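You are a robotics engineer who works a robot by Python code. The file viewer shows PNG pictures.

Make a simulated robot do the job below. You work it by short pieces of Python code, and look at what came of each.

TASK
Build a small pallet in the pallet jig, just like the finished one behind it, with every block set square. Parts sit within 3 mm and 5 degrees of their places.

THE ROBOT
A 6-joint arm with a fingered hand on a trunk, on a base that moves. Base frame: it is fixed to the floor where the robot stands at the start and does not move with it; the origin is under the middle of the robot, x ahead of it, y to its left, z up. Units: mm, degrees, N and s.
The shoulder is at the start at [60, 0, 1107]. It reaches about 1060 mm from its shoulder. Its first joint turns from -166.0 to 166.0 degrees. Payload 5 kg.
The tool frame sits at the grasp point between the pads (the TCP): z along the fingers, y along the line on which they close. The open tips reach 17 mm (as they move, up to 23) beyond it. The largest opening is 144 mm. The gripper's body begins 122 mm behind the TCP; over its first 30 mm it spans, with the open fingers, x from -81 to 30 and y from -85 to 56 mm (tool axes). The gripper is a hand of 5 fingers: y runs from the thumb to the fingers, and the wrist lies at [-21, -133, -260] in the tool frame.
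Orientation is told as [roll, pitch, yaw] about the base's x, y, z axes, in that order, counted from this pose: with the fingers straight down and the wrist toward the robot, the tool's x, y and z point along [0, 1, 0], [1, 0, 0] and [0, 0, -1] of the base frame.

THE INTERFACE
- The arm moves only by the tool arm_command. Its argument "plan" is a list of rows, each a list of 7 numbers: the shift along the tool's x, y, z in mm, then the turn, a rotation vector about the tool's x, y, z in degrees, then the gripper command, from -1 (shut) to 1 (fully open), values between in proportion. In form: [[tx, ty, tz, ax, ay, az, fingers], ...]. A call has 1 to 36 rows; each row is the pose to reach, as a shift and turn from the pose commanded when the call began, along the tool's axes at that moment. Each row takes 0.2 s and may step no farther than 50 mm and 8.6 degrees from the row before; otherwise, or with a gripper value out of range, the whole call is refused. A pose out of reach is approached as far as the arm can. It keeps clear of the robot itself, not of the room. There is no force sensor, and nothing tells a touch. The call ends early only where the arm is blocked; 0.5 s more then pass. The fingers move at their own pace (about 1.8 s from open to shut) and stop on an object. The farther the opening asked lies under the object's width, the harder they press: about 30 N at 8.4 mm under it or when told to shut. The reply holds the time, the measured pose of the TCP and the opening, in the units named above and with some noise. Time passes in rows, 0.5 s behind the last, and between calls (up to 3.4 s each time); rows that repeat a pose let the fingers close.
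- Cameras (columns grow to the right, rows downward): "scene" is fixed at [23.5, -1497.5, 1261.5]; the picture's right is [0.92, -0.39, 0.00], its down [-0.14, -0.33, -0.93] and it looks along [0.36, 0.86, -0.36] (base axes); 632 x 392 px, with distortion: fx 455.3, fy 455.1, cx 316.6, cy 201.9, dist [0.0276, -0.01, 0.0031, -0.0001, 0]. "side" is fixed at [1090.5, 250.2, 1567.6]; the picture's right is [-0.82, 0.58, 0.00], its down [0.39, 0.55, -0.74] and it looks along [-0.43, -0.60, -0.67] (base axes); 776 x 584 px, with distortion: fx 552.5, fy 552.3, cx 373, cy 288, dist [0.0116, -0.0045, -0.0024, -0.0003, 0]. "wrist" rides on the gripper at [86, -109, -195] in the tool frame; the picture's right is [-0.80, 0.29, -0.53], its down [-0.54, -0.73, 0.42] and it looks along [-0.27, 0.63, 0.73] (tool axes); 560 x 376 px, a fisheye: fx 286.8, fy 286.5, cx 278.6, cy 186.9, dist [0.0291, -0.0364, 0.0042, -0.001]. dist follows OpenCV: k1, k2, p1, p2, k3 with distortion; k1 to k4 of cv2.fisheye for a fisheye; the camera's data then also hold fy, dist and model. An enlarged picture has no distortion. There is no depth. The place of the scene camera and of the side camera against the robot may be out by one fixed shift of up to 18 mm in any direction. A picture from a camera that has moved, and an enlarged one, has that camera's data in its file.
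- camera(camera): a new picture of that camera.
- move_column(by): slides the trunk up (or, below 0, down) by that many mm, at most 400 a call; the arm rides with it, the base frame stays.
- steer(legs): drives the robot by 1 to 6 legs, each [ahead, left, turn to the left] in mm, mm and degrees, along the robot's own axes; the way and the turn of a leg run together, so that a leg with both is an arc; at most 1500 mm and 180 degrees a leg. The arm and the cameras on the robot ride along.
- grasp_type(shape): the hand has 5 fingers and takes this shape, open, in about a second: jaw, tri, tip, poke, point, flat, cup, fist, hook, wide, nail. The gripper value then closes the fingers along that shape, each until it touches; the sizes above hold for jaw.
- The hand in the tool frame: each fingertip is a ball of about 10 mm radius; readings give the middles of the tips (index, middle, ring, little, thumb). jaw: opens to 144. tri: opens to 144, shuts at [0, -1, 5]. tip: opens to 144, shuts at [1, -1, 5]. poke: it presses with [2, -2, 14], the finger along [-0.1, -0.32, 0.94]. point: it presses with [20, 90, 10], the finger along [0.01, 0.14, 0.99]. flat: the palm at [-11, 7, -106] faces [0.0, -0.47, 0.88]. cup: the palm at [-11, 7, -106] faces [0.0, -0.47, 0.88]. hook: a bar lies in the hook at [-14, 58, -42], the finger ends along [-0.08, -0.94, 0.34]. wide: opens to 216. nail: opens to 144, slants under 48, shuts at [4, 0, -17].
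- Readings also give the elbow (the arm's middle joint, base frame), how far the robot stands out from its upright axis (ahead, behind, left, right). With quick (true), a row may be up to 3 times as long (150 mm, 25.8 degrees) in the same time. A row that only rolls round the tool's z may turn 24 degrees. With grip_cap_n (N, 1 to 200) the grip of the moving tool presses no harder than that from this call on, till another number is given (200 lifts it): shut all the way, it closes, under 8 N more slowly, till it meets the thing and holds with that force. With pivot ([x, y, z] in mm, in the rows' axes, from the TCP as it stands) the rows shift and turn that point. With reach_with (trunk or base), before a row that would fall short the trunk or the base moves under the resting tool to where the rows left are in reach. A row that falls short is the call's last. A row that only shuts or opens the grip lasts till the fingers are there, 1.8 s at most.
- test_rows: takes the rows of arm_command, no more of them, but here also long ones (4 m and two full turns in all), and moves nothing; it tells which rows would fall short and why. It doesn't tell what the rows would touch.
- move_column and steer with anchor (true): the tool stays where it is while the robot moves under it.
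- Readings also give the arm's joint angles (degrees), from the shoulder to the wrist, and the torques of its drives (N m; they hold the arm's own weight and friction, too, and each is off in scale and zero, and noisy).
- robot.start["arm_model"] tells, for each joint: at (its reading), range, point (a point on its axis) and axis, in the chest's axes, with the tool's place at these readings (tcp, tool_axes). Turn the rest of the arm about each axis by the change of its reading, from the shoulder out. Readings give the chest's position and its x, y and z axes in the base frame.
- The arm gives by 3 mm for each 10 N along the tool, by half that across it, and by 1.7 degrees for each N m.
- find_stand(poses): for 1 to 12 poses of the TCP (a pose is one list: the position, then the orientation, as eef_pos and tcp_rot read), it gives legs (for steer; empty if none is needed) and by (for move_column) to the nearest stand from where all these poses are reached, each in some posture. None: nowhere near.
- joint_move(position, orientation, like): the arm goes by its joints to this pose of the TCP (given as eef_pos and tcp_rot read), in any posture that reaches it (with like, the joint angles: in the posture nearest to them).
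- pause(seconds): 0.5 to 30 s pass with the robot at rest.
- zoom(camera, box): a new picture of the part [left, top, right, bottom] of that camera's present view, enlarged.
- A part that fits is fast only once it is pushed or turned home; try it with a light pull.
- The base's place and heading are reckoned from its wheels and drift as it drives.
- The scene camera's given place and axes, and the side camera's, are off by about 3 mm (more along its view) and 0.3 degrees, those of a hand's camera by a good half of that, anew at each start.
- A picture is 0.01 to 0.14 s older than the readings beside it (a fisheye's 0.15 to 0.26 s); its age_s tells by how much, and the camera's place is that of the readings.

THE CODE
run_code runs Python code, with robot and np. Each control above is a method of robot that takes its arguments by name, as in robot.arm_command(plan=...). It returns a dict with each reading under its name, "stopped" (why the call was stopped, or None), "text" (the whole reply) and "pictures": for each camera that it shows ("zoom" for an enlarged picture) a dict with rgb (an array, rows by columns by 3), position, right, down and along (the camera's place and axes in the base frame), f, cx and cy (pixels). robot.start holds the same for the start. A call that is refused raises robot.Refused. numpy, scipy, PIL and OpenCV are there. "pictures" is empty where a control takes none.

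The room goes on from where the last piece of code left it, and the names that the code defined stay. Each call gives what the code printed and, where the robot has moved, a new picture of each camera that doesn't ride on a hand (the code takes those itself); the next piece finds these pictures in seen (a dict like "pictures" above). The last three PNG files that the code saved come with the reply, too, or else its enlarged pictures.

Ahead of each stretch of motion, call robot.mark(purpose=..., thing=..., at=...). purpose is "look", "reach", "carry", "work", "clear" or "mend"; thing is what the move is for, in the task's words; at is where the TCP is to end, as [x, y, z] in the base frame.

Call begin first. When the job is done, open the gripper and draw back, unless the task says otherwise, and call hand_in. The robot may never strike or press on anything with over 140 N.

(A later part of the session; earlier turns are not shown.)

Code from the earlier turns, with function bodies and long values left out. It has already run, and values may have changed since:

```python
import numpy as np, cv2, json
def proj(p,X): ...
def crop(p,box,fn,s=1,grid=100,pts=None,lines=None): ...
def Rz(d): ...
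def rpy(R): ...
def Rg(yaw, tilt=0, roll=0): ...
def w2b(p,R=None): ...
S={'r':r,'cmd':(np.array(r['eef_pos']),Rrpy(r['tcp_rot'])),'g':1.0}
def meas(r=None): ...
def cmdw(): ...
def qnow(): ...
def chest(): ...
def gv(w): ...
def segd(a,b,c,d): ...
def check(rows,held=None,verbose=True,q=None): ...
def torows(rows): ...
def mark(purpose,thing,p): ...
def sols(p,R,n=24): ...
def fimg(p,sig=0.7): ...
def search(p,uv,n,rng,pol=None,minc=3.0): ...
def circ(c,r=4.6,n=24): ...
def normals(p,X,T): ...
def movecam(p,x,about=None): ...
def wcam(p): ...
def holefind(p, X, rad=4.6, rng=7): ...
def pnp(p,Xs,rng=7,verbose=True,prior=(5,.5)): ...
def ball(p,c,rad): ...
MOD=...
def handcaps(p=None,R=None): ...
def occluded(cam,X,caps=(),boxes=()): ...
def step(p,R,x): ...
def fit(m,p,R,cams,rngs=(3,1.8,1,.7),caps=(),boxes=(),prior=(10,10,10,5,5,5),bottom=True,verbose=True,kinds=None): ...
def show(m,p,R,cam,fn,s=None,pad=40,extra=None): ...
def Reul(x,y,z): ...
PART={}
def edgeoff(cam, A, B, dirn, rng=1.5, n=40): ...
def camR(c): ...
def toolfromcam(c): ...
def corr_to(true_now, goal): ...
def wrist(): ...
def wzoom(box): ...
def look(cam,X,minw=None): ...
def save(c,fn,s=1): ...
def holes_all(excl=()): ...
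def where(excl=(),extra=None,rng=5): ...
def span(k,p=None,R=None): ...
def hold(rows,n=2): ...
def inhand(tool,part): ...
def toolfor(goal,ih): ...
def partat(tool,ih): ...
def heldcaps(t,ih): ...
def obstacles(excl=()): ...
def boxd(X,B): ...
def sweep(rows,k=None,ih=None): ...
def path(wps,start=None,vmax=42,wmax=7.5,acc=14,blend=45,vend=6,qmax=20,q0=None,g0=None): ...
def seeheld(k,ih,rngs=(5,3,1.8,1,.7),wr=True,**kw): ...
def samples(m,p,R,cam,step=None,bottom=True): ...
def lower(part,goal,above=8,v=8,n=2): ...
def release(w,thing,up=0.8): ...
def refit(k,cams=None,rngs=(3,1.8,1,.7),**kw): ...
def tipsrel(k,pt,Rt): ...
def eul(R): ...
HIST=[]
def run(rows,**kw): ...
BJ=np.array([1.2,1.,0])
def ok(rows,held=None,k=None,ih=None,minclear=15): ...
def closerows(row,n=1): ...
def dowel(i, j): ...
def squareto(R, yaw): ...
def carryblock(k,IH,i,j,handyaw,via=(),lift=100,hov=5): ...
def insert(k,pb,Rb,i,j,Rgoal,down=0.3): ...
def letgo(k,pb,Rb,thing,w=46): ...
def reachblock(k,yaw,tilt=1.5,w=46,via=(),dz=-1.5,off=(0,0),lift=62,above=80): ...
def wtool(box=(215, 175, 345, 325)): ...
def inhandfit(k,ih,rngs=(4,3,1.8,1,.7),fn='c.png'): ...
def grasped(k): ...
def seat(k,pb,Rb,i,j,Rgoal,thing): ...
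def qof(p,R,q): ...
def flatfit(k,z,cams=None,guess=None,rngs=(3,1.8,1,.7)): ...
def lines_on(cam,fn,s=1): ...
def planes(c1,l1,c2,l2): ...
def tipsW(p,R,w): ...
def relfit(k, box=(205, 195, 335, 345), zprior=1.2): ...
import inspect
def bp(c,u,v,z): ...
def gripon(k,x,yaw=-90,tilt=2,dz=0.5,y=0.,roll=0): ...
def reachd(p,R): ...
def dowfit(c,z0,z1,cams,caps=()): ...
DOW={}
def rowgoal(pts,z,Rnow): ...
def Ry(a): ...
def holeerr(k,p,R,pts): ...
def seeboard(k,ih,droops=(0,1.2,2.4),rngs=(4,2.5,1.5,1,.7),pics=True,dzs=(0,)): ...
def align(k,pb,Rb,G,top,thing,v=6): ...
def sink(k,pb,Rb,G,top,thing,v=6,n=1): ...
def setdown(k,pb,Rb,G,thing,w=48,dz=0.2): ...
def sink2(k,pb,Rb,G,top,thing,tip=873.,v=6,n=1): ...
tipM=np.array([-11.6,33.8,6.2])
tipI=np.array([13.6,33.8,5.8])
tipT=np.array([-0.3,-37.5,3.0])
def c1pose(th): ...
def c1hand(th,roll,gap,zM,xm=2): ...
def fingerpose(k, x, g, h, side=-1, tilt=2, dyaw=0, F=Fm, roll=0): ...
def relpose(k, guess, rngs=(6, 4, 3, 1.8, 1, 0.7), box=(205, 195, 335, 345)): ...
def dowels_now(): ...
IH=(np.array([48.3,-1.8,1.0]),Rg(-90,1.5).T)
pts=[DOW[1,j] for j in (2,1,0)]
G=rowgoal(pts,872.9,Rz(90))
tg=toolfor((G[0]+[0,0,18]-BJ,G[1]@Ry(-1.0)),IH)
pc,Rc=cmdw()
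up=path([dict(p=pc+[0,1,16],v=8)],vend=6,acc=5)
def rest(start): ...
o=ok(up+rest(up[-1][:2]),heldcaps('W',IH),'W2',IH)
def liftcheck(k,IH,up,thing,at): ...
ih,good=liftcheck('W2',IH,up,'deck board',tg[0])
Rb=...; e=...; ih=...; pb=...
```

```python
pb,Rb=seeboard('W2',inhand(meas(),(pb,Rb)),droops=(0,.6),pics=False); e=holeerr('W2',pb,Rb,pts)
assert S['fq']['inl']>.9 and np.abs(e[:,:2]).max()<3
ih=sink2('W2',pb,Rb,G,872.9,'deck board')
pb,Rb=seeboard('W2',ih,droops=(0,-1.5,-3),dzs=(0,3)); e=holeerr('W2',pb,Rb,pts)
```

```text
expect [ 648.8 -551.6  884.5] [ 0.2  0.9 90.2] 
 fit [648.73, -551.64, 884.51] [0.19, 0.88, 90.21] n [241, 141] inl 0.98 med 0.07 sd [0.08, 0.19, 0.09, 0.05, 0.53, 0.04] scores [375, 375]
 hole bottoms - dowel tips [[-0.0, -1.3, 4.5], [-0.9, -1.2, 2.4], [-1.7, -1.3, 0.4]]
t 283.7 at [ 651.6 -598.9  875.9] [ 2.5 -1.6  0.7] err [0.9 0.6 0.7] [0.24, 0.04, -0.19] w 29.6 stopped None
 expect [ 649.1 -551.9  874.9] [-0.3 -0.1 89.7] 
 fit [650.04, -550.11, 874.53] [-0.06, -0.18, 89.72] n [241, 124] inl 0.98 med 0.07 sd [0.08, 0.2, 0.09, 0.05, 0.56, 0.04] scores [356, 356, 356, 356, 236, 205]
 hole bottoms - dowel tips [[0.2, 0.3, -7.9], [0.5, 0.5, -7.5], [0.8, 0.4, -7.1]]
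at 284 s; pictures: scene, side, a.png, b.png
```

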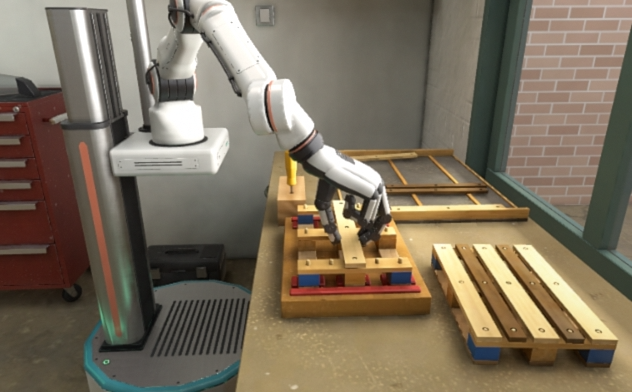

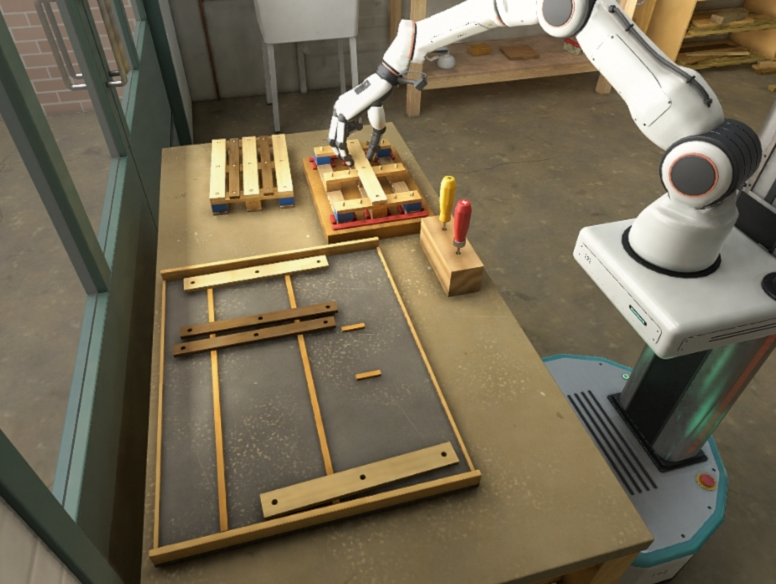

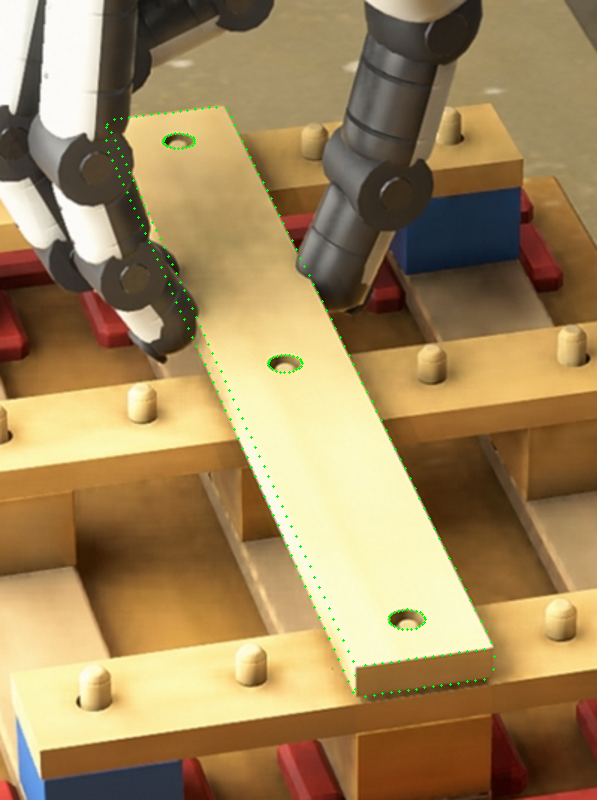

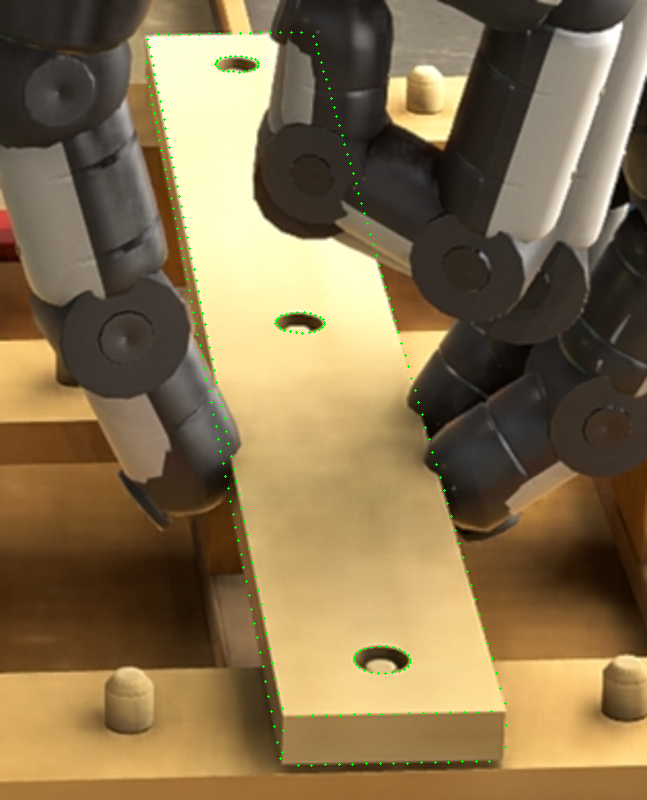

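```python
pc,Rc=cmdw(); p1=pc+[0,0,-1.4]; mark('carry','deck board',p1); run([(p1,Rc,-1.),(p1,Rc,gv(48))]); PART['W2']=('W',G[0].copy(),G[1])
refit('W2')
refit('W3',cams=[look('side',span('W3'))],prior=(5,5,.15,.3,.3,3))
for k in ['D2','D1','W1']: flatfit(k,809.1,cams=[look('side',span(k))])
X=np.array([[800,200,805],[1000,265,826.],[1000,200,800],[800,265,826]]); zs=look('side',X); zc=look('scene',X)
L=[proj(zs,np.array([[a_,b_,z_] for a_ in (780,1020)])) for b_,z_ in ((254,826),(262,826))]
crop(zs,(0,0,776,584),'a.png',1.4,grid=0,lines=L)
L=[proj(zc,np.array([[a_,b_,z_] for a_ in (780,1020)])) for b_,z_ in ((254,826),(262,826),(254,793.2))]
crop(zc,(0,0,632,392),'b.png',1.7,grid=0,lines=L)
```

```text
t 285.3 at [ 649.8 -597.7  874.6] [ 2.5 -1.6  0.8] err [-1.   1.8  0.8] [0.24, 0.04, -0.09] w 49.4 stopped None
W2  fit [649.86, -550.24, 872.67] rot [-0.18, 0.02, 89.72] n [274, 171] inl 0.98 med 0.06 sd [0.07, 0.16, 0.08, 0.04, 0.48, 0.04]
W3  fit [840.71, 210.26, 807.67] rot [-0.24, -2.06, 3.65] n [282] inl 1.00 med 0.03 sd [0.12, 0.23, 0.42, 0.34, 0.24, 0.13]
D2  fit [965.24, -118.7, 809.09] rot [0.0, 0.0, -0.02] n [273] inl 1.00 med 0.05 sd [0.11, 0.1, 0.07, 0.03, 0.03, 0.05]
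D1  fit [952.85, -160.12, 809.1] rot [0.0, 0.0, -0.68] n [257] inl 0.99 med 0.07 sd [0.12, 0.1, 0.06, 0.03, 0.03, 0.06]
W1  fit [945.11, -300.26, 809.1] rot [-0.0, 0.0, 0.65] n [283] inl 1.00 med 0.07 sd [0.11, 0.12, 0.06, 0.04, 0.03, 0.07]
at 285 s; pictures: scene, side, a.png, b.png
```

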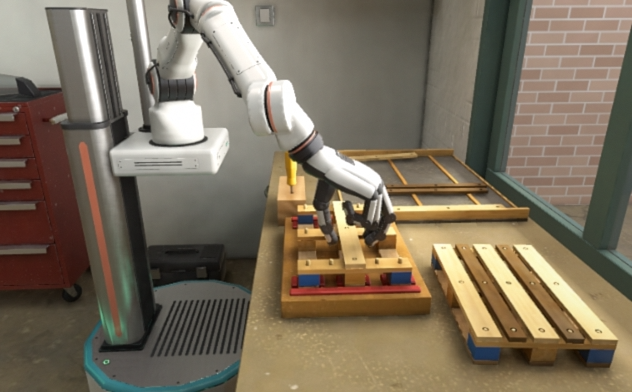

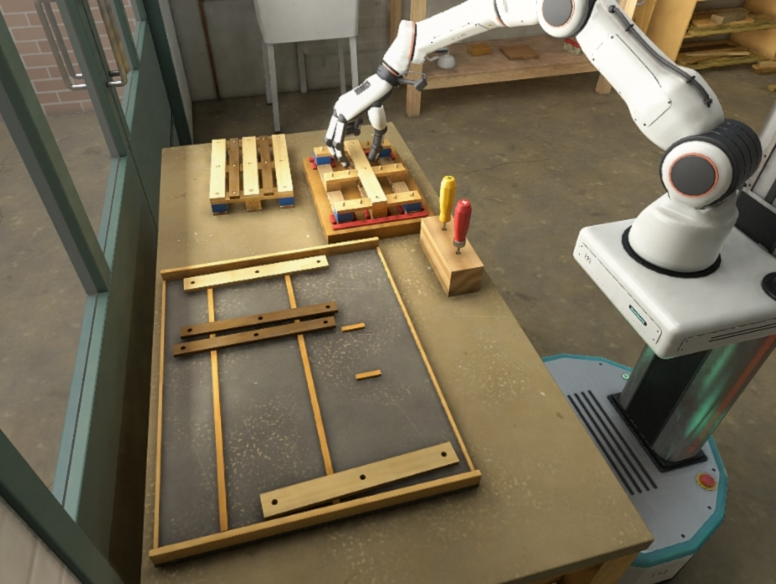

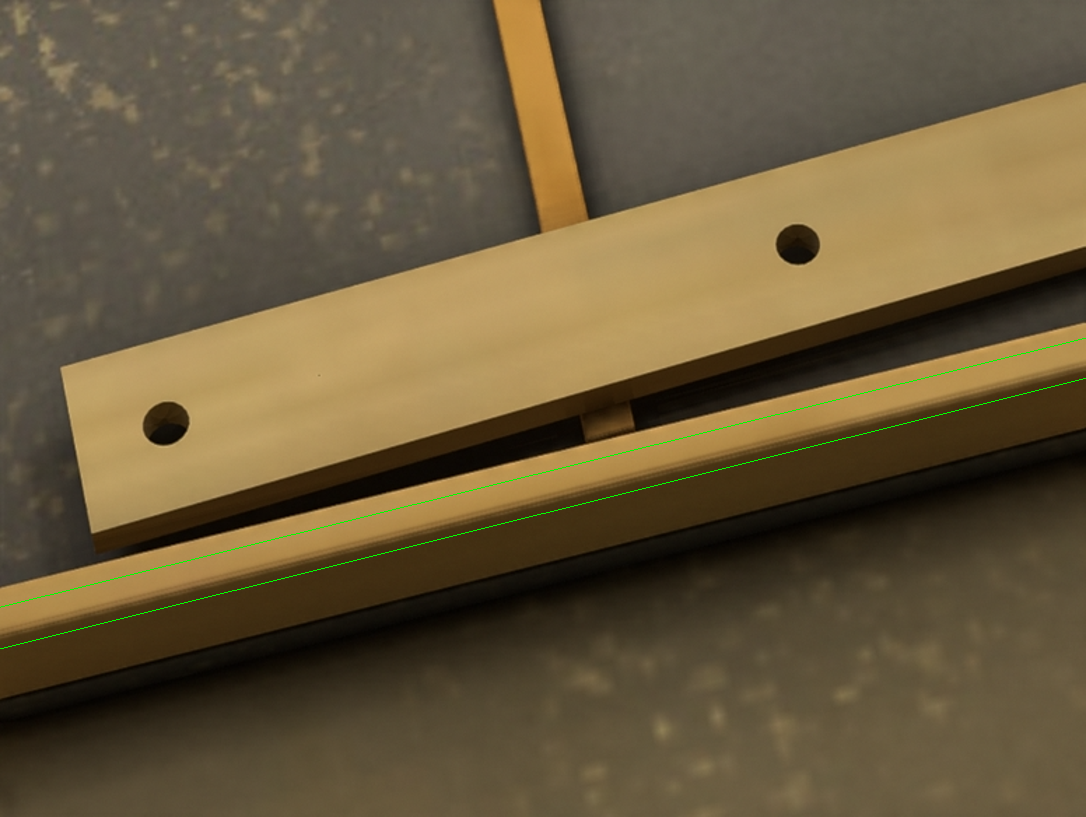

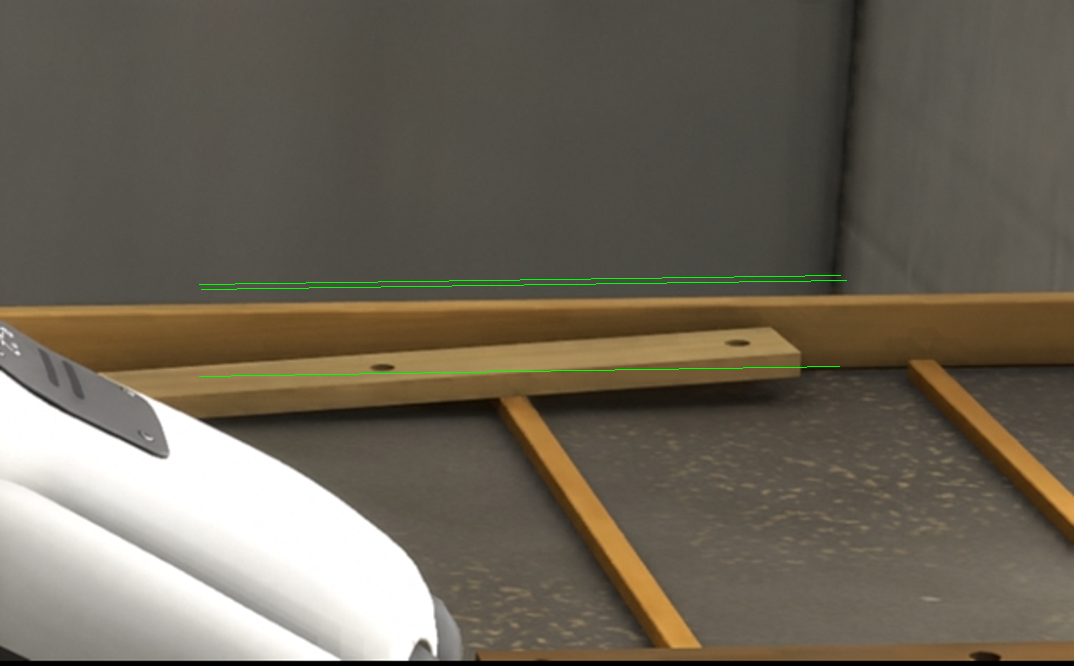

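```python
src=inspect.getsource(obstacles).replace("np.array([902,-328.5,806.]),I,np.array([234,4.5,20])","np.array([902,-328.5,803.]),I,np.array([234,4.5,16.5])").replace("np.array([902,258,806.]),I,np.array([234,4.5,20])","np.array([902,258.5,803.]),I,np.array([234,4.5,16.5])"); exec(src)
A=fingerpose('W3',18.5,7.5,7.5,side=1,tilt=2); B=fingerpose('W3',18.5,-1.0,-3.8,side=1,tilt=1.5,dyaw=-1.5); print(A[0],B[0],rpy(B[1]),reachd(*B))
pc,Rc=cmdw(); BL=np.array([0.,1.,0.8])
hov=A[0]-BL+[0,0,9]
rows=hold(path([dict(p=pc+[0,0,58],v=26,r=30),dict(p=[780,-330,940],R=Rg(25,2),r=100),dict(p=hov+[-8,-30,85],R=A[1],w=48,r=55),dict(p=hov,v=16)],vmax=46,vend=4),2)
o=ok(rows); print(o[:,3:6].round(0).T)
```

```text
[860.3 203.  820.7] [860.3 194.5 809.8] [-2.1 -1.3 92.2] 686.1589831704451
rows 29 qmin [  -6.7   32.5   64.1   21.    60.2 -130.7] qmax [  63.1   57.2   91.7   31.9   78.1 -103. ] 
  qend [  -6.7   57.2   64.1   24.1   73.6 -130.7] min|q5| 60.2 ikerr 0.0 maxdq 4.9 reach 690.0 clear 136 (8, 7)
sweep 7|W2 24|W2 42|W2 46|W2 47|W2 49|W2 51|C1d 52|BB3d 70|C1 96|C1 111|wallR 111|D1 108|D1 106|D1 104|D2 108|D2 114|floor 112|floor 108|W3 92|W3 80|W3 69|W3 56|W3 41|wallL 26|wallL 13|wallL 7|W3 7|W3 7|W3
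[[  27.   26.   25.   26.   28.   29.   30.   31.   31.   32.   32.   32.   31.   31.   30.   29.   27.   25.   23.   22.   21.   21.   21.   22.   23.   24.
    24.   24.   24.]
 [  64.   66.   67.   66.   64.   63.   62.   61.   60.   60.   61.   62.   63.   64.   66.   68.   70.   72.   75.   77.   78.   78.   77.   76.   75.   74.
    74.   74.   74.]
 [-105. -103. -103. -105. -106. -108. -109. -110. -111. -113. -115. -118. -120. -122. -124. -126. -127. -128. -129. -130. -130. -130. -131. -131. -131. -131.
  -131. -131. -131.]]
at 285 s; pictures: scene, side
```

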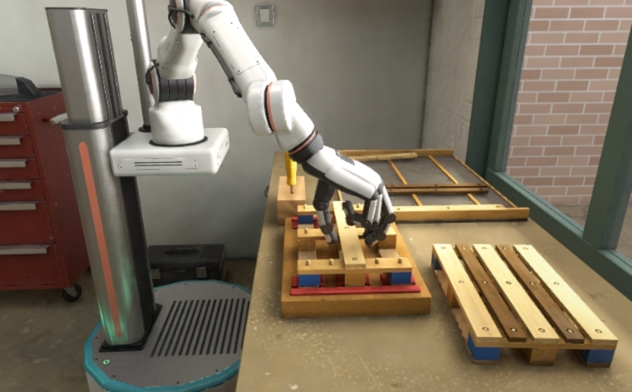

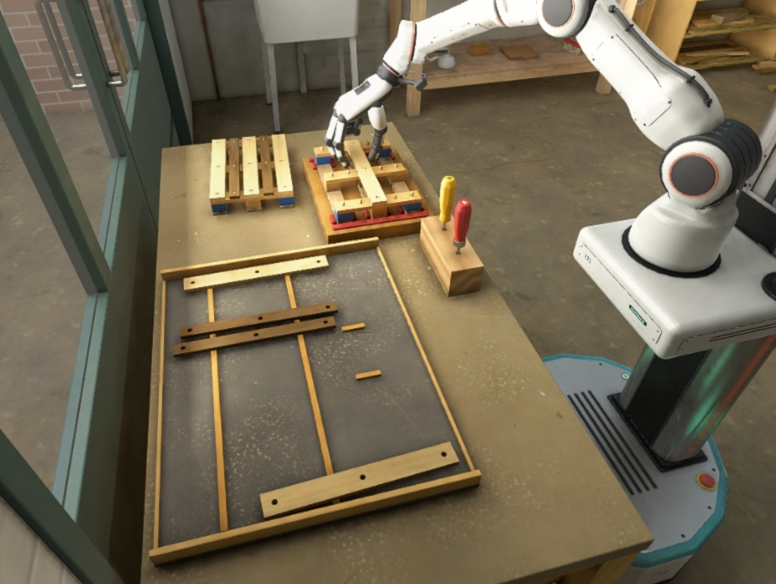

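```python
mark('reach','deck board',B[0]); r=run(rows)
pt2,Rt2=relfit('W3'); tipsrel('W3',pt2,Rt2)
bias=pt2-cmdw()[0]
if np.abs(bias).max()<3.5 and S['fq']['inl']>.9:
    bias=np.array([bias[0],bias[1],np.clip(bias[2],0,1.5)])
    rows=hold(path([dict(p=A[0]-bias,v=6,r=2.5),dict(p=B[0]-bias,R=B[1],v=4.5)],vend=3,acc=4),2); r=run(rows)
    t_,p_,R_=PART['W3']; a,d=relpose('W3',(p_+[0,-10,0],Rz(-3)@R_))
```

```text
t 291.8 at [861.4 202.9 829.3] [-1.9 -1.5 93.7] err [1.2 0.9 0.4] [-0.27, 0.14, -0.01] w 49.4 stopped None
 rel  fit [20.08, 6.92, 21.37] rot [178.25, 0.15, -179.7] n [72] inl 1.00 med 0.02 sd [0.4, 0.62, 1.15, 0.29, 0.31, 0.32]
 tcp by part [860.5 204.  829.5] vs reading [-0.9  1.1  0.2] vs cmd [0.3 2.  0.6]
 tips in part frame [[7.5, 26.1, 15.9], [31.4, 26.2, 16.8], [19.6, -43.4, 16.4]]
t 293.7 at [862.9 196.9 821.6] [-2.9 -2.8 92.5] err [ 2.8  4.4 12.5] [1.57, -0.78, 0.27] w 49.7 stopped None
  fit [20.94, 10.18, 12.96] rot [176.87, -0.75, 179.01] n [26] inl 0.96 med 0.01 sd [1.0, 1.37, 2.71, 0.59, 0.6, 0.47]
 tips in part frame [[9.0, 24.6, 8.4], [33.0, 23.3, 10.1], [19.5, -47.0, 7.1]]
at 294 s; pictures: scene, side, c.png
```

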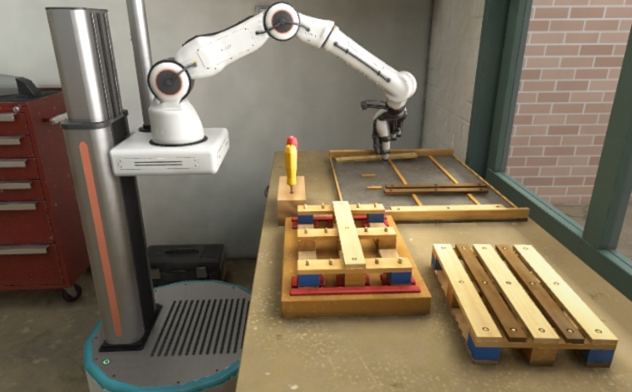

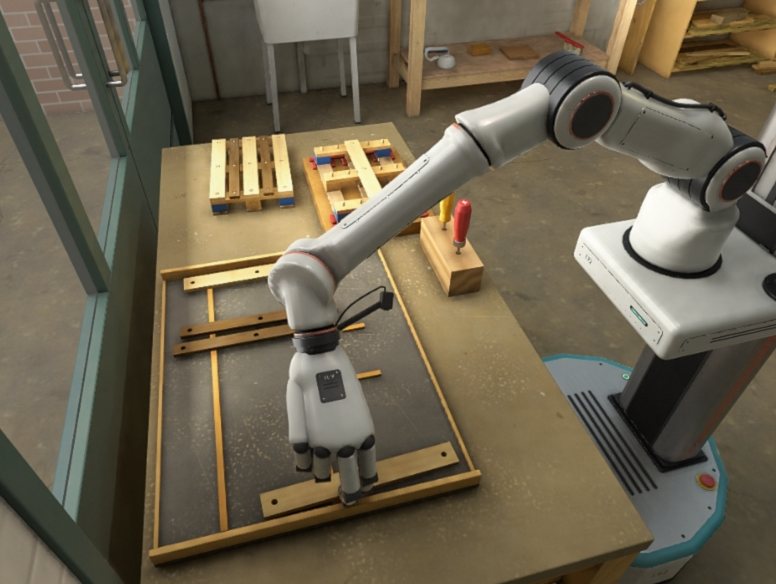

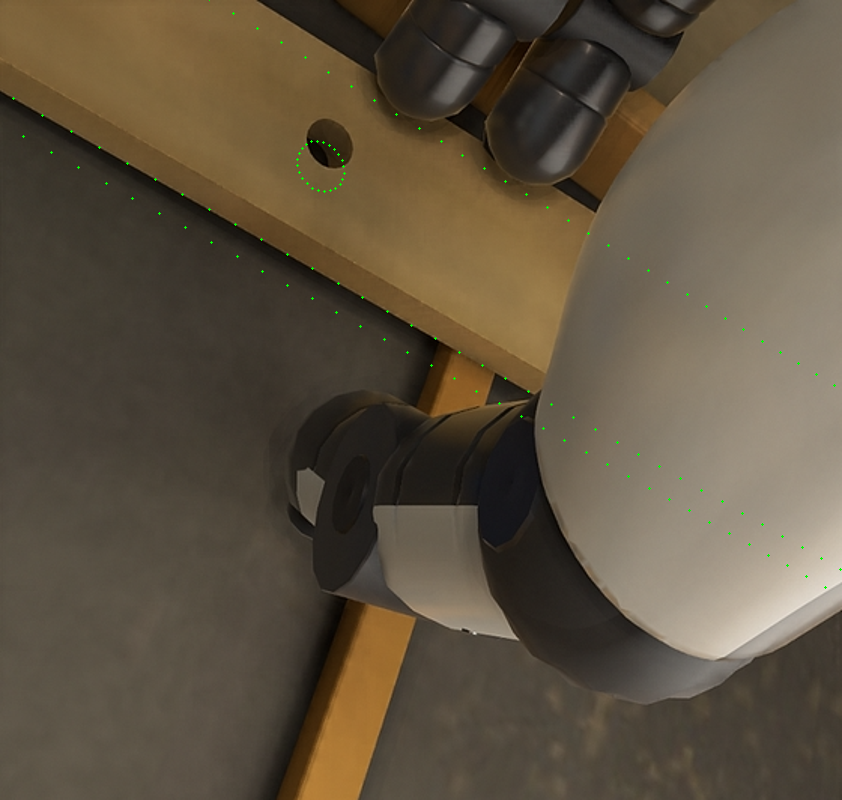

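```python
pm,Rm=meas(); T=pm+np.array(S['r']['fingertips'])@Rm.T; print(T[[0,1,4]], S['r']['joint torques'] if 'joint torques' in S['r'] else S['r'].keys())
X=np.array([[830,200,795],[895,265,850.]]); save(look('side',X),'a.png',1.3); save(look('scene',X),'b.png',1.6)
a,d=relpose('W3',PART['W3'][1:])
old3=PART['W3']; refit('W3',cams=[look('side',span('W3'))],prior=(5,5,.15,.3,.3,3))
```

```text
[[849.3 232.  816.7]
 [873.4 232.1 819.3]
 [864.1 161.1 816.2]] [3.04, -22.76, -0.34, -10.14, -1.93, -1.51, -0.33]
  fit [23.61, 9.04, 5.46] rot [-154.17, -0.39, 179.2] n [51] inl 0.90 med 0.02 sd [1.33, 1.72, 3.4, 2.16, 0.6, 0.34]
 tips in part frame [[11.7, 23.4, -11.8], [35.8, 23.0, -9.9], [22.5, -40.0, 21.6]]
W3  fit [840.84, 210.08, 807.67] rot [-0.32, -2.05, 3.56] n [197] inl 1.00 med 0.03 sd [0.13, 0.24, 0.43, 0.42, 0.25, 0.14]
at 294 s; pictures: a.png, b.png, c.png
```

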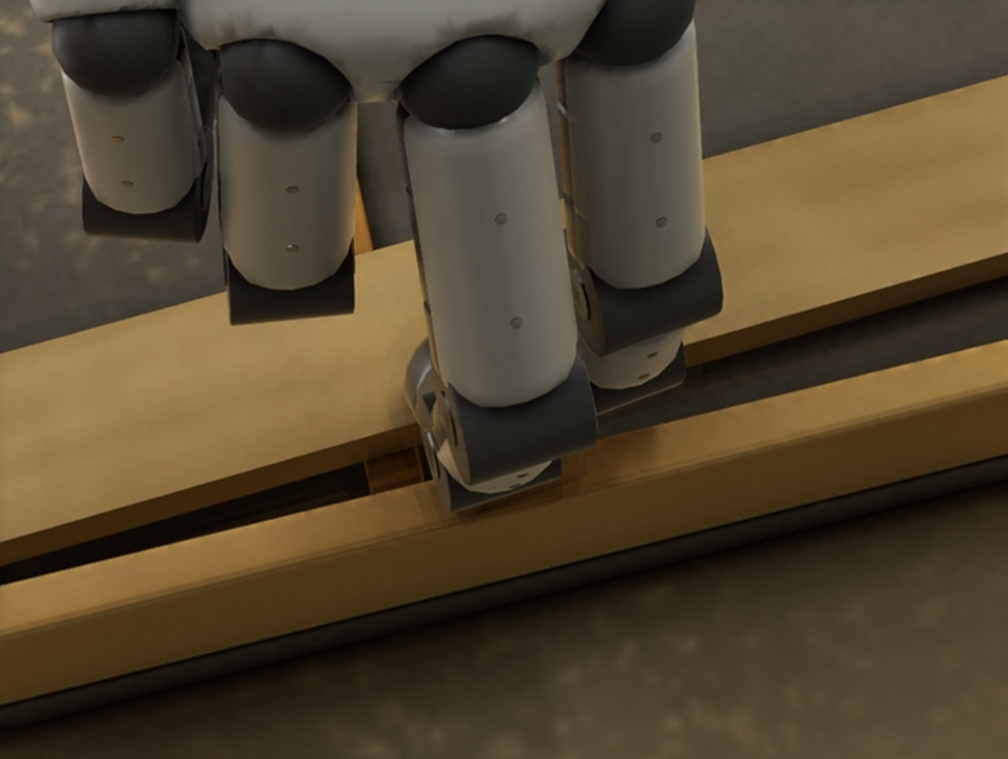

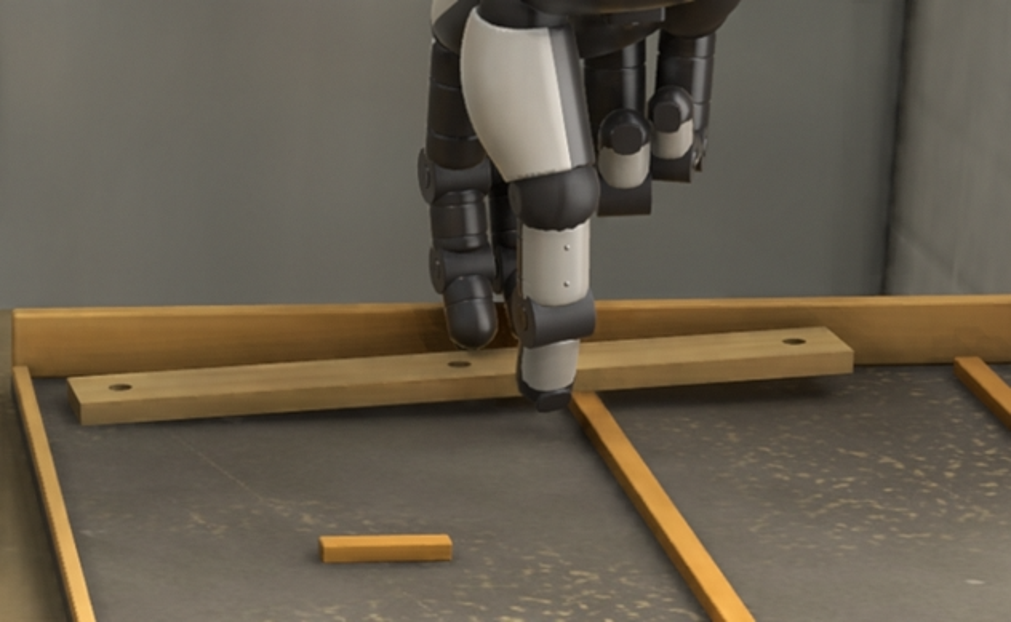

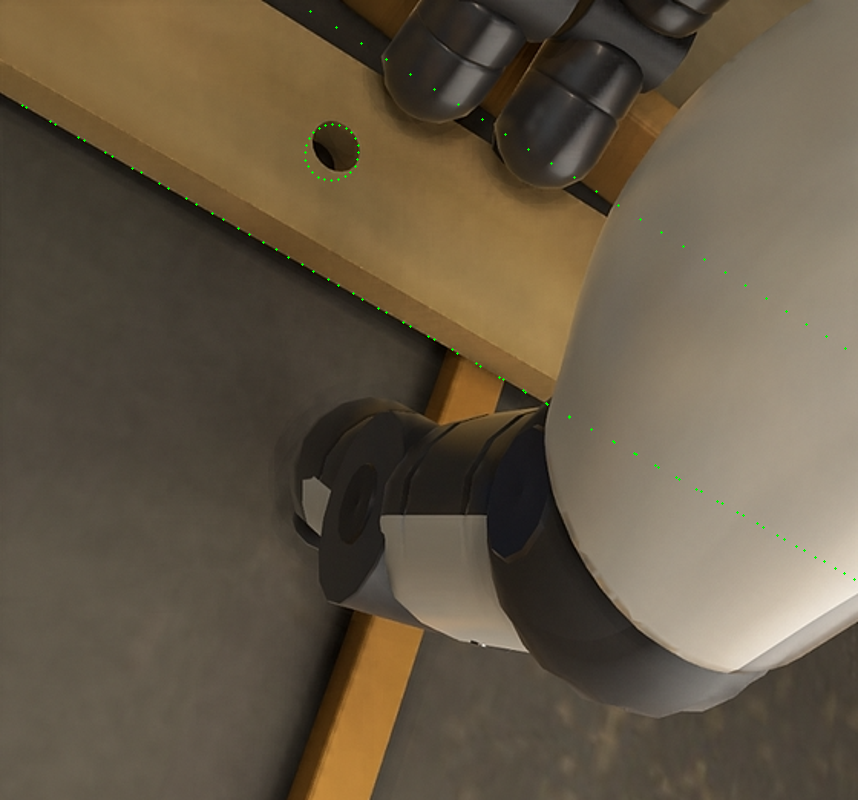

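```python
bias=np.array([0.5,1.6,0.7])
def fp(g,h,tilt,dyaw=0,x=18.0): 
    a=fingerpose('W3',x,g,h,side=1,tilt=tilt,dyaw=dyaw); return dict(p=a[0]-bias,R=a[1])
wp=[dict(fp(3,12.5,3),v=8,r=2),dict(fp(9.3,11,5),v=5,r=2),dict(fp(9.3,4.3,5),v=4)]
rows=hold(path(wp,vend=3,acc=5),2); mark('mend','deck board',rows[-1][0]); r=run(rows)
pt2,Rt2=relfit('W3'); tipsrel('W3',pt2,Rt2); pm,Rm=meas(); tipsrel('W3',pm,Rm)
```

```text
t 295.8 at [861.8 202.9 820.8] [-2.5 -5.4 93.6] err [2.3 0.1 5.8] [0.75, -0.4, -0.16] w 49.0 stopped None
 rel  fit [20.23, 7.2, 13.14] rot [174.28, -0.47, 179.99] n [71] inl 1.00 med 0.02 sd [0.4, 0.6, 1.08, 0.28, 0.3, 0.33]
 tcp by part [861.  202.8 820.9] vs reading [-0.8 -0.   0.1] vs cmd [1.5 0.1 5.9]
 tips in part frame [[8.7, 25.6, 9.8], [32.0, 23.7, 11.3], [19.5, -44.0, 5.3]]
 tips in part frame [[9.5, 25.6, 9.7], [32.8, 23.7, 11.2], [20.3, -44.0, 5.2]]
at 296 s; pictures: scene, side, c.png
```

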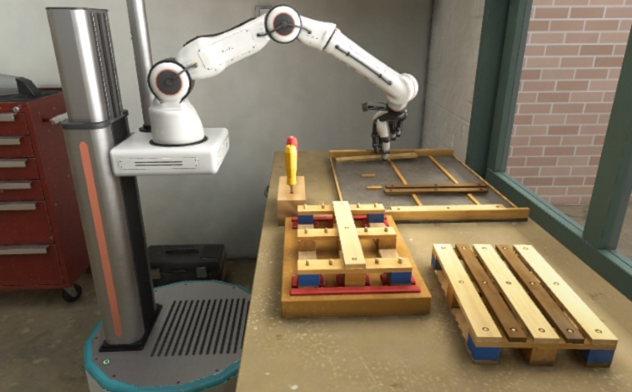

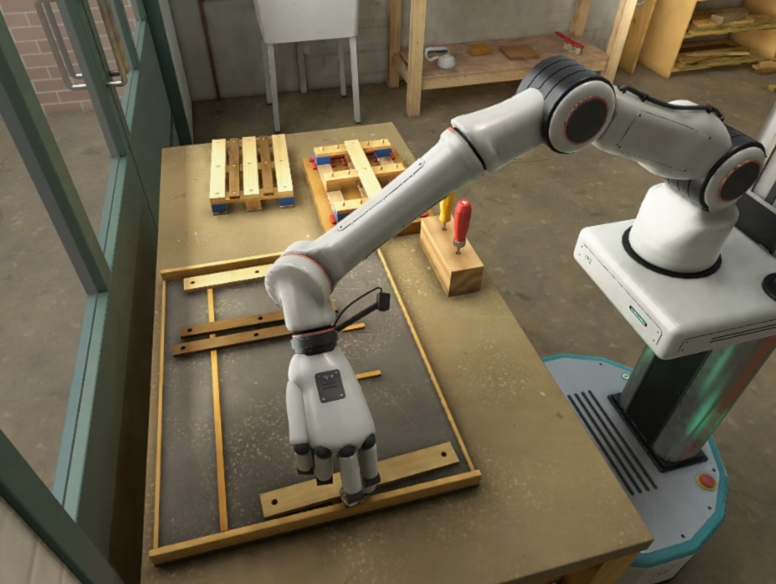

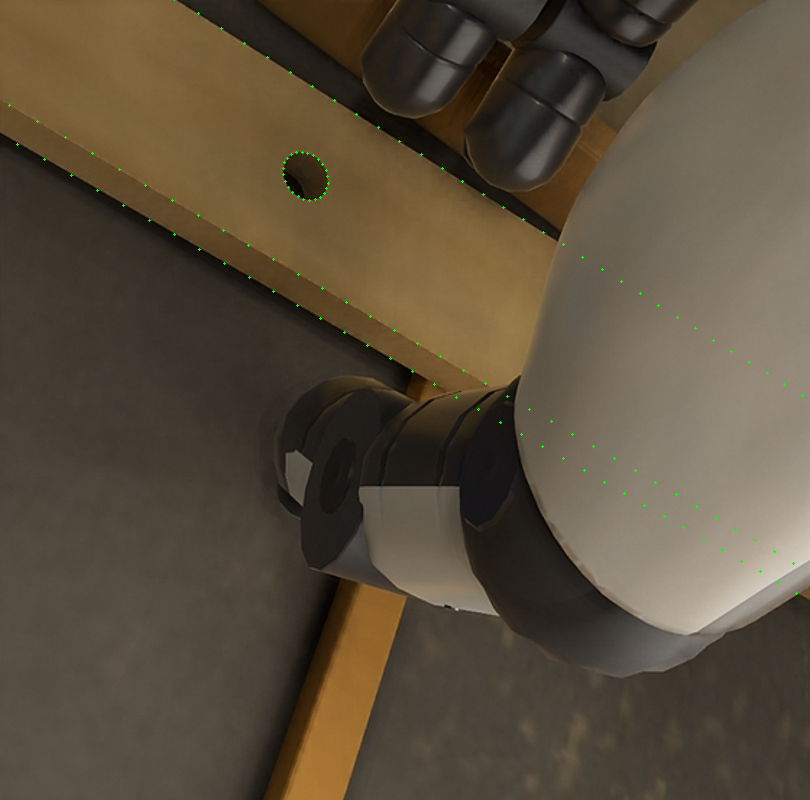

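```python
bias=np.array([0.8,1.3,0.7]); t_,p3,R3=PART['W3']
def ip(g,h,yaw,roll,tilt,x=6.):
    q=p3+R3@[x,18+g,h]; Rt=Rg(yaw,tilt,roll); p=q-Rt@tipI
    print('I',q,'M',p+Rt@tipM,'T',p+Rt@tipT,round(reachd(p,Rt))); return dict(p=p-bias,R=Rt)
wp=[dict(ip(7.5,14,88,-7,5.5),v=6,r=3),dict(ip(8.8,11,78,-19,6),v=6,r=2),dict(ip(9.0,3.8,78,-19,6),v=4)]
rows=hold(path(wp,vend=3,acc=5,wmax=6),2); o=check(rows); mark('mend','deck board',rows[-1][0]); r=run(rows)
pm,Rm=meas(); tipsrel('W3',pm,Rm); ez=pm[2]-rows[-1][0][2]
if ez<2.6:
    wp=[dict(ip(3,3,81,-19,6),v=5,r=3),dict(ip(-4,1.5,87,-17,5),v=6,r=3),dict(ip(-10,-1.5,90,-8,3),v=6,r=3),dict(ip(-12,-3.6,90,-2.1,1.5),v=4)]
    rows=hold(path(wp,vend=3,acc=4,wmax=5),2); mark('reach','deck board',rows[-1][0]); r=run(rows)
    save(look('side',span('W3')),'a.png',1.3); save(wtool((205,195,335,345)),'b.png',1.2)
```

```text
I [844.7 235.9 821.7] M [869.8 234.8 824.4] T [855.7 164.1 819.4] 648
I [844.8 237.2 818.7] M [868.  231.5 826.5] T [841.8 164.6 818.4] 563
I [845.  237.4 811.5] M [868.3 231.6 819.3] T [842.1 164.8 811.2] 564
rows 9 qmin [  -7.7   41.8   70.2   32.3   39.  -155.5] qmax [  -5.3   55.5   97.8   72.1   68.5 -135.4] 
  qend [  -7.7   42.3   97.7   72.1   39.  -155.5] min|q5| 39.0 ikerr 0.0 maxdq 12.4 reach 671.0 clear 265 (6, 2)
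t 298.1 at [849.9 200.8 819.7] [-18.7  -6.1  78.1] err [2.2 0.9 2.6] [0.16, 0.27, 0.13] w 50.1 stopped None
 tips in part frame [[7.8, 24.7, 6.5], [31.1, 20.4, 14.7], [-0.1, -44.1, 4.4]]
I [845.4 231.4 810.8] M [869.  226.9 818.5] T [846.3 158.7 810.4] 572
I [845.9 224.4 809.3] M [870.1 222.6 816.3] T [854.6 152.3 809.8] 600
I [846.4 218.4 806.3] M [871.4 218.3 809.4] T [859.8 147.  807.3] 651
I [846.6 216.4 804.3] M [871.8 216.4 804.8] T [860.4 145.1 805.7] 679
t 300.1 at [860.7 187.3 820.5] [-3.  -3.2 90.2] err [ 1.5  6.1 11.6] [1.7, -0.9, 0.16] w 49.9 stopped None
at 300 s; pictures: scene, side, a.png, b.png
```

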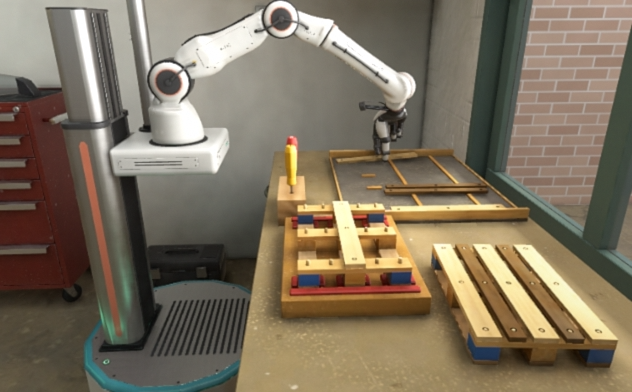

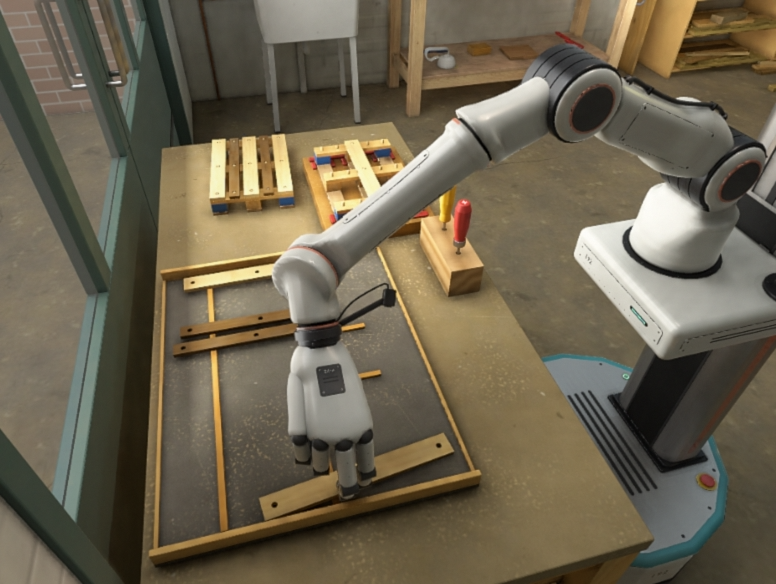

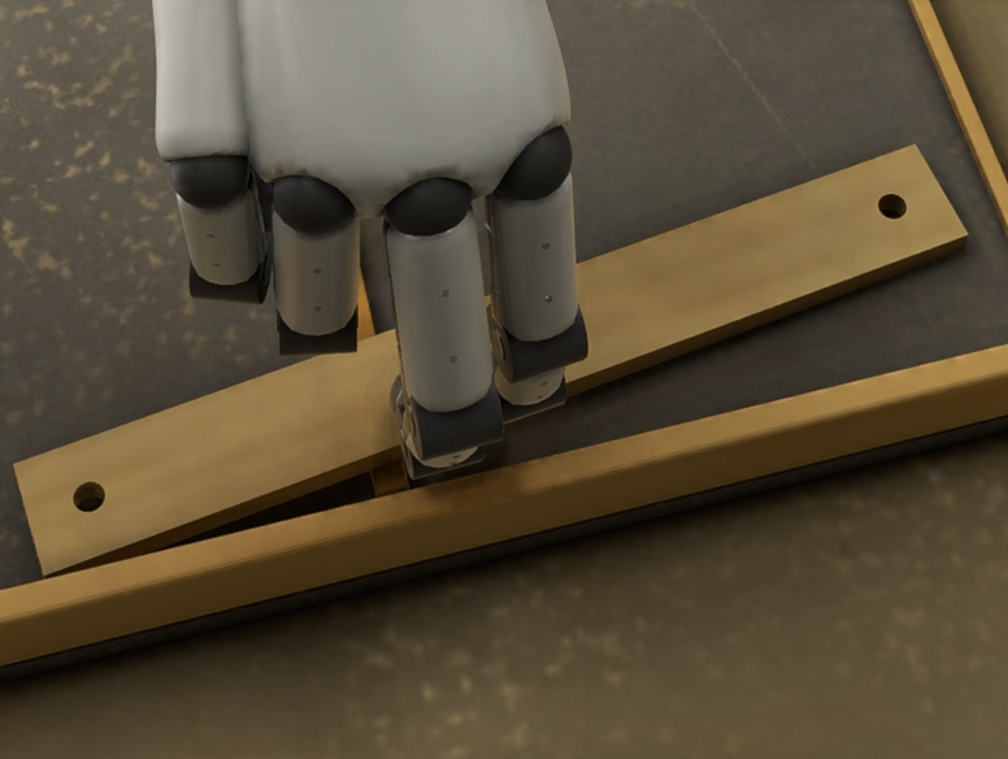

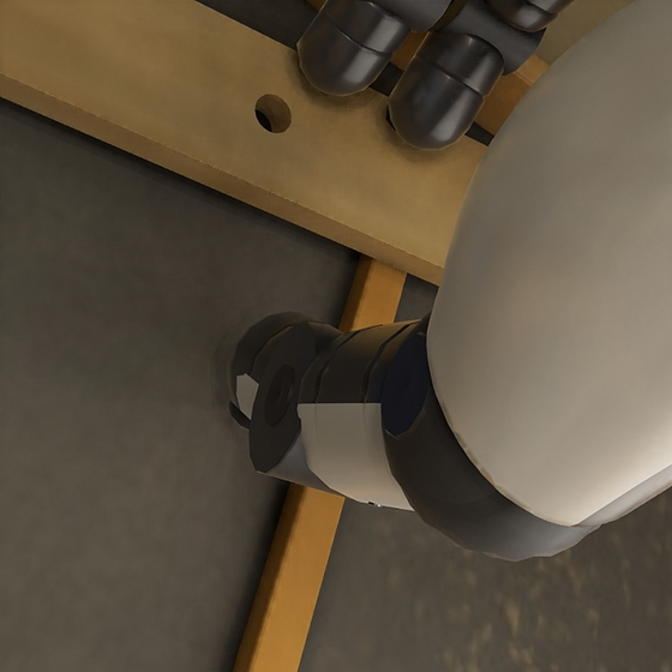

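```python
za=look('side',span('W3')); C=[]
t_,p3,R3=PART['W3']; pv=p3+R3@[44,0,0]
for th in (3,4,5,6):
  for db in (0,-3):
    a=fit(MOD['W'],pv+Rz(th)@(p3-pv)+[0,db,0],Rz(th)@R3,[za],caps=handcaps(),rngs=(4,3,1.8,1,.7),prior=(8,8,.15,.5,.3,4),verbose=False); q=S['fq']; C.append((q['inl']*sum(q['n']),a,q))
C.sort(key=lambda c:-c[0]); print([int(c[0]) for c in C]); PART['W3']=('W',*C[0][1]); t_,p3,R3=PART['W3']; print(p3,eul(R3))
show(MOD['W'],p3,R3,za,'a.png',pad=40)
pm,Rm=meas(); tipsrel('W3',pm,Rm)
for x in (-150,-28,4,18,29,150): print(x,p3+R3@[x,18,0])
import collections
D=[(h['r']['gripper_width'],h['r']['fingertips']) for h in HIST if h['r'].get('shape')=='tri']
D.sort(key=lambda d:d[0]); print([(d[0],d[1][0],d[1][1],d[1][4]) for d in D[-3:]])
```

```text
[222, 221, 221, 221, 221, 221, 221, 131]
[842.4 204.  807.6] [-0.4 -2.   8.1]
 tips in part frame [[8.4, 16.5, 8.0], [33.1, 12.1, 9.2], [10.9, -54.5, 6.5]]
-150 [691.4 200.7 802.3]
-28 [812.1 217.8 806.5]
4 [843.8 222.3 807.7]
18 [857.7 224.3 808.1]
29 [868.5 225.8 808.5]
150 [988.3 242.8 812.7]
[(49.9, [12.8, 33.9, 5.9], [-12.3, 33.1, 5.1], [0.5, -36.0, 3.6]), (50.1, [12.4, 32.3, 5.2], [-12.5, 35.2, 4.3], [0.5, -36.0, 3.6]), (50.9, [12.0, 34.6, 5.7], [-12.3, 35.2, 6.2], [0.6, -37.2, 3.5])]
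at 300 s; pictures: a.png
```

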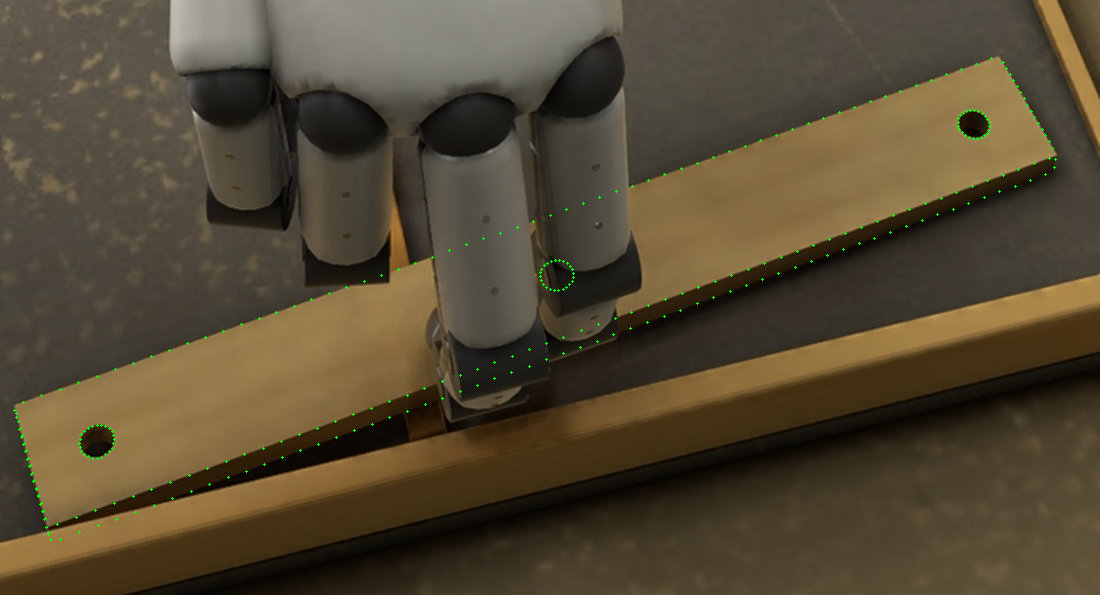

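```python
yb=eul(R3)[2]+90; bias=np.array([1.2,1.0,1.2])
def ip(g,h,d,roll,tilt,x=5.):
    q=p3+R3@[x,18+g,h]; Rt=Rg(yb+d,tilt,roll); p=q-Rt@tipI
    print('I',q,'M',p+Rt@tipM,'T',p+Rt@tipT,round(reachd(p,Rt))); return dict(p=p-bias,R=Rt)
wp=[dict(ip(-1,14,-7,-5,4),v=8,r=3),dict(ip(9.7,13,-1,-16,8),v=6,r=3),dict(ip(10,2.5,-1,-17,9),v=4.5)]
rows=hold(path(wp,vend=3,acc=5,wmax=6),1); o=check(rows); mark('mend','deck board',rows[-1][0]); r=run(rows)
pm,Rm=meas(); tipsrel('W3',pm,Rm); ez=pm[2]-rows[-1][0][2]
if ez<3:
    wp=[dict(ip(6,2.3,1,-16,8.5),v=4,r=2),dict(ip(0,1.5,4,-13,7),v=4)]
    rows=hold(path(wp,vend=3,acc=4,wmax=4),1); mark('reach','deck board',rows[-1][0]); r=run(rows)
    pm,Rm=meas(); tipsrel('W3',pm,Rm)
save(look('side',span('W3')),'a.png',1.3); save(wtool((205,195,335,345)),'b.png',1.2)
```

```text
I [844.4 221.5 821.7] M [869.6 221.9 823.5] T [859.4 150.4 820.7] 666
I [843.  232.1 820.6] M [867.2 234.2 827.1] T [864.3 162.7 817.1] 635
I [843.3 232.4 810.1] M [867.5 234.3 817. ] T [864.5 163.  805.6] 632
rows 8 qmin [  -4.7   51.4   69.1   28.8   63.  -158.8] qmax [  -3.4   56.1   81.1   47.4   68.7 -132.6] 
  qend [  -3.4   52.1   81.1   47.4   63.  -158.8] min|q5| 63.0 ikerr 0.0 maxdq 9.0 reach 675.0 clear 253 (6, 7)
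t 302.0 at [859.4 199.2 814.7] [-16.7  -8.9  97.2] err [1.8 1.  1.7] [-0.14, 0.28, 0.18] w 48.9 stopped None
 tips in part frame [[7.6, 27.8, 3.4], [30.1, 26.8, 9.1], [18.1, -41.7, -3.1]]
I [843.9 228.4 809.9] M [868.1 231.3 816.4] T [867.6 159.8 805.9] 644
I [844.7 222.5 809.2] M [869.  227.  814.4] T [872.3 155.3 806.3] 668
t 303.3 at [863.1 193.2 814.2] [-13.2  -7.  102.1] err [0.6 3.1 1.7] [0.04, -0.19, 0.0] w 48.5 stopped None
 tips in part frame [[5.3, 20.8, 1.8], [29.8, 21.6, 6.4], [21.8, -47.5, -3.3]]
at 303 s; pictures: scene, side, a.png, b.png
```

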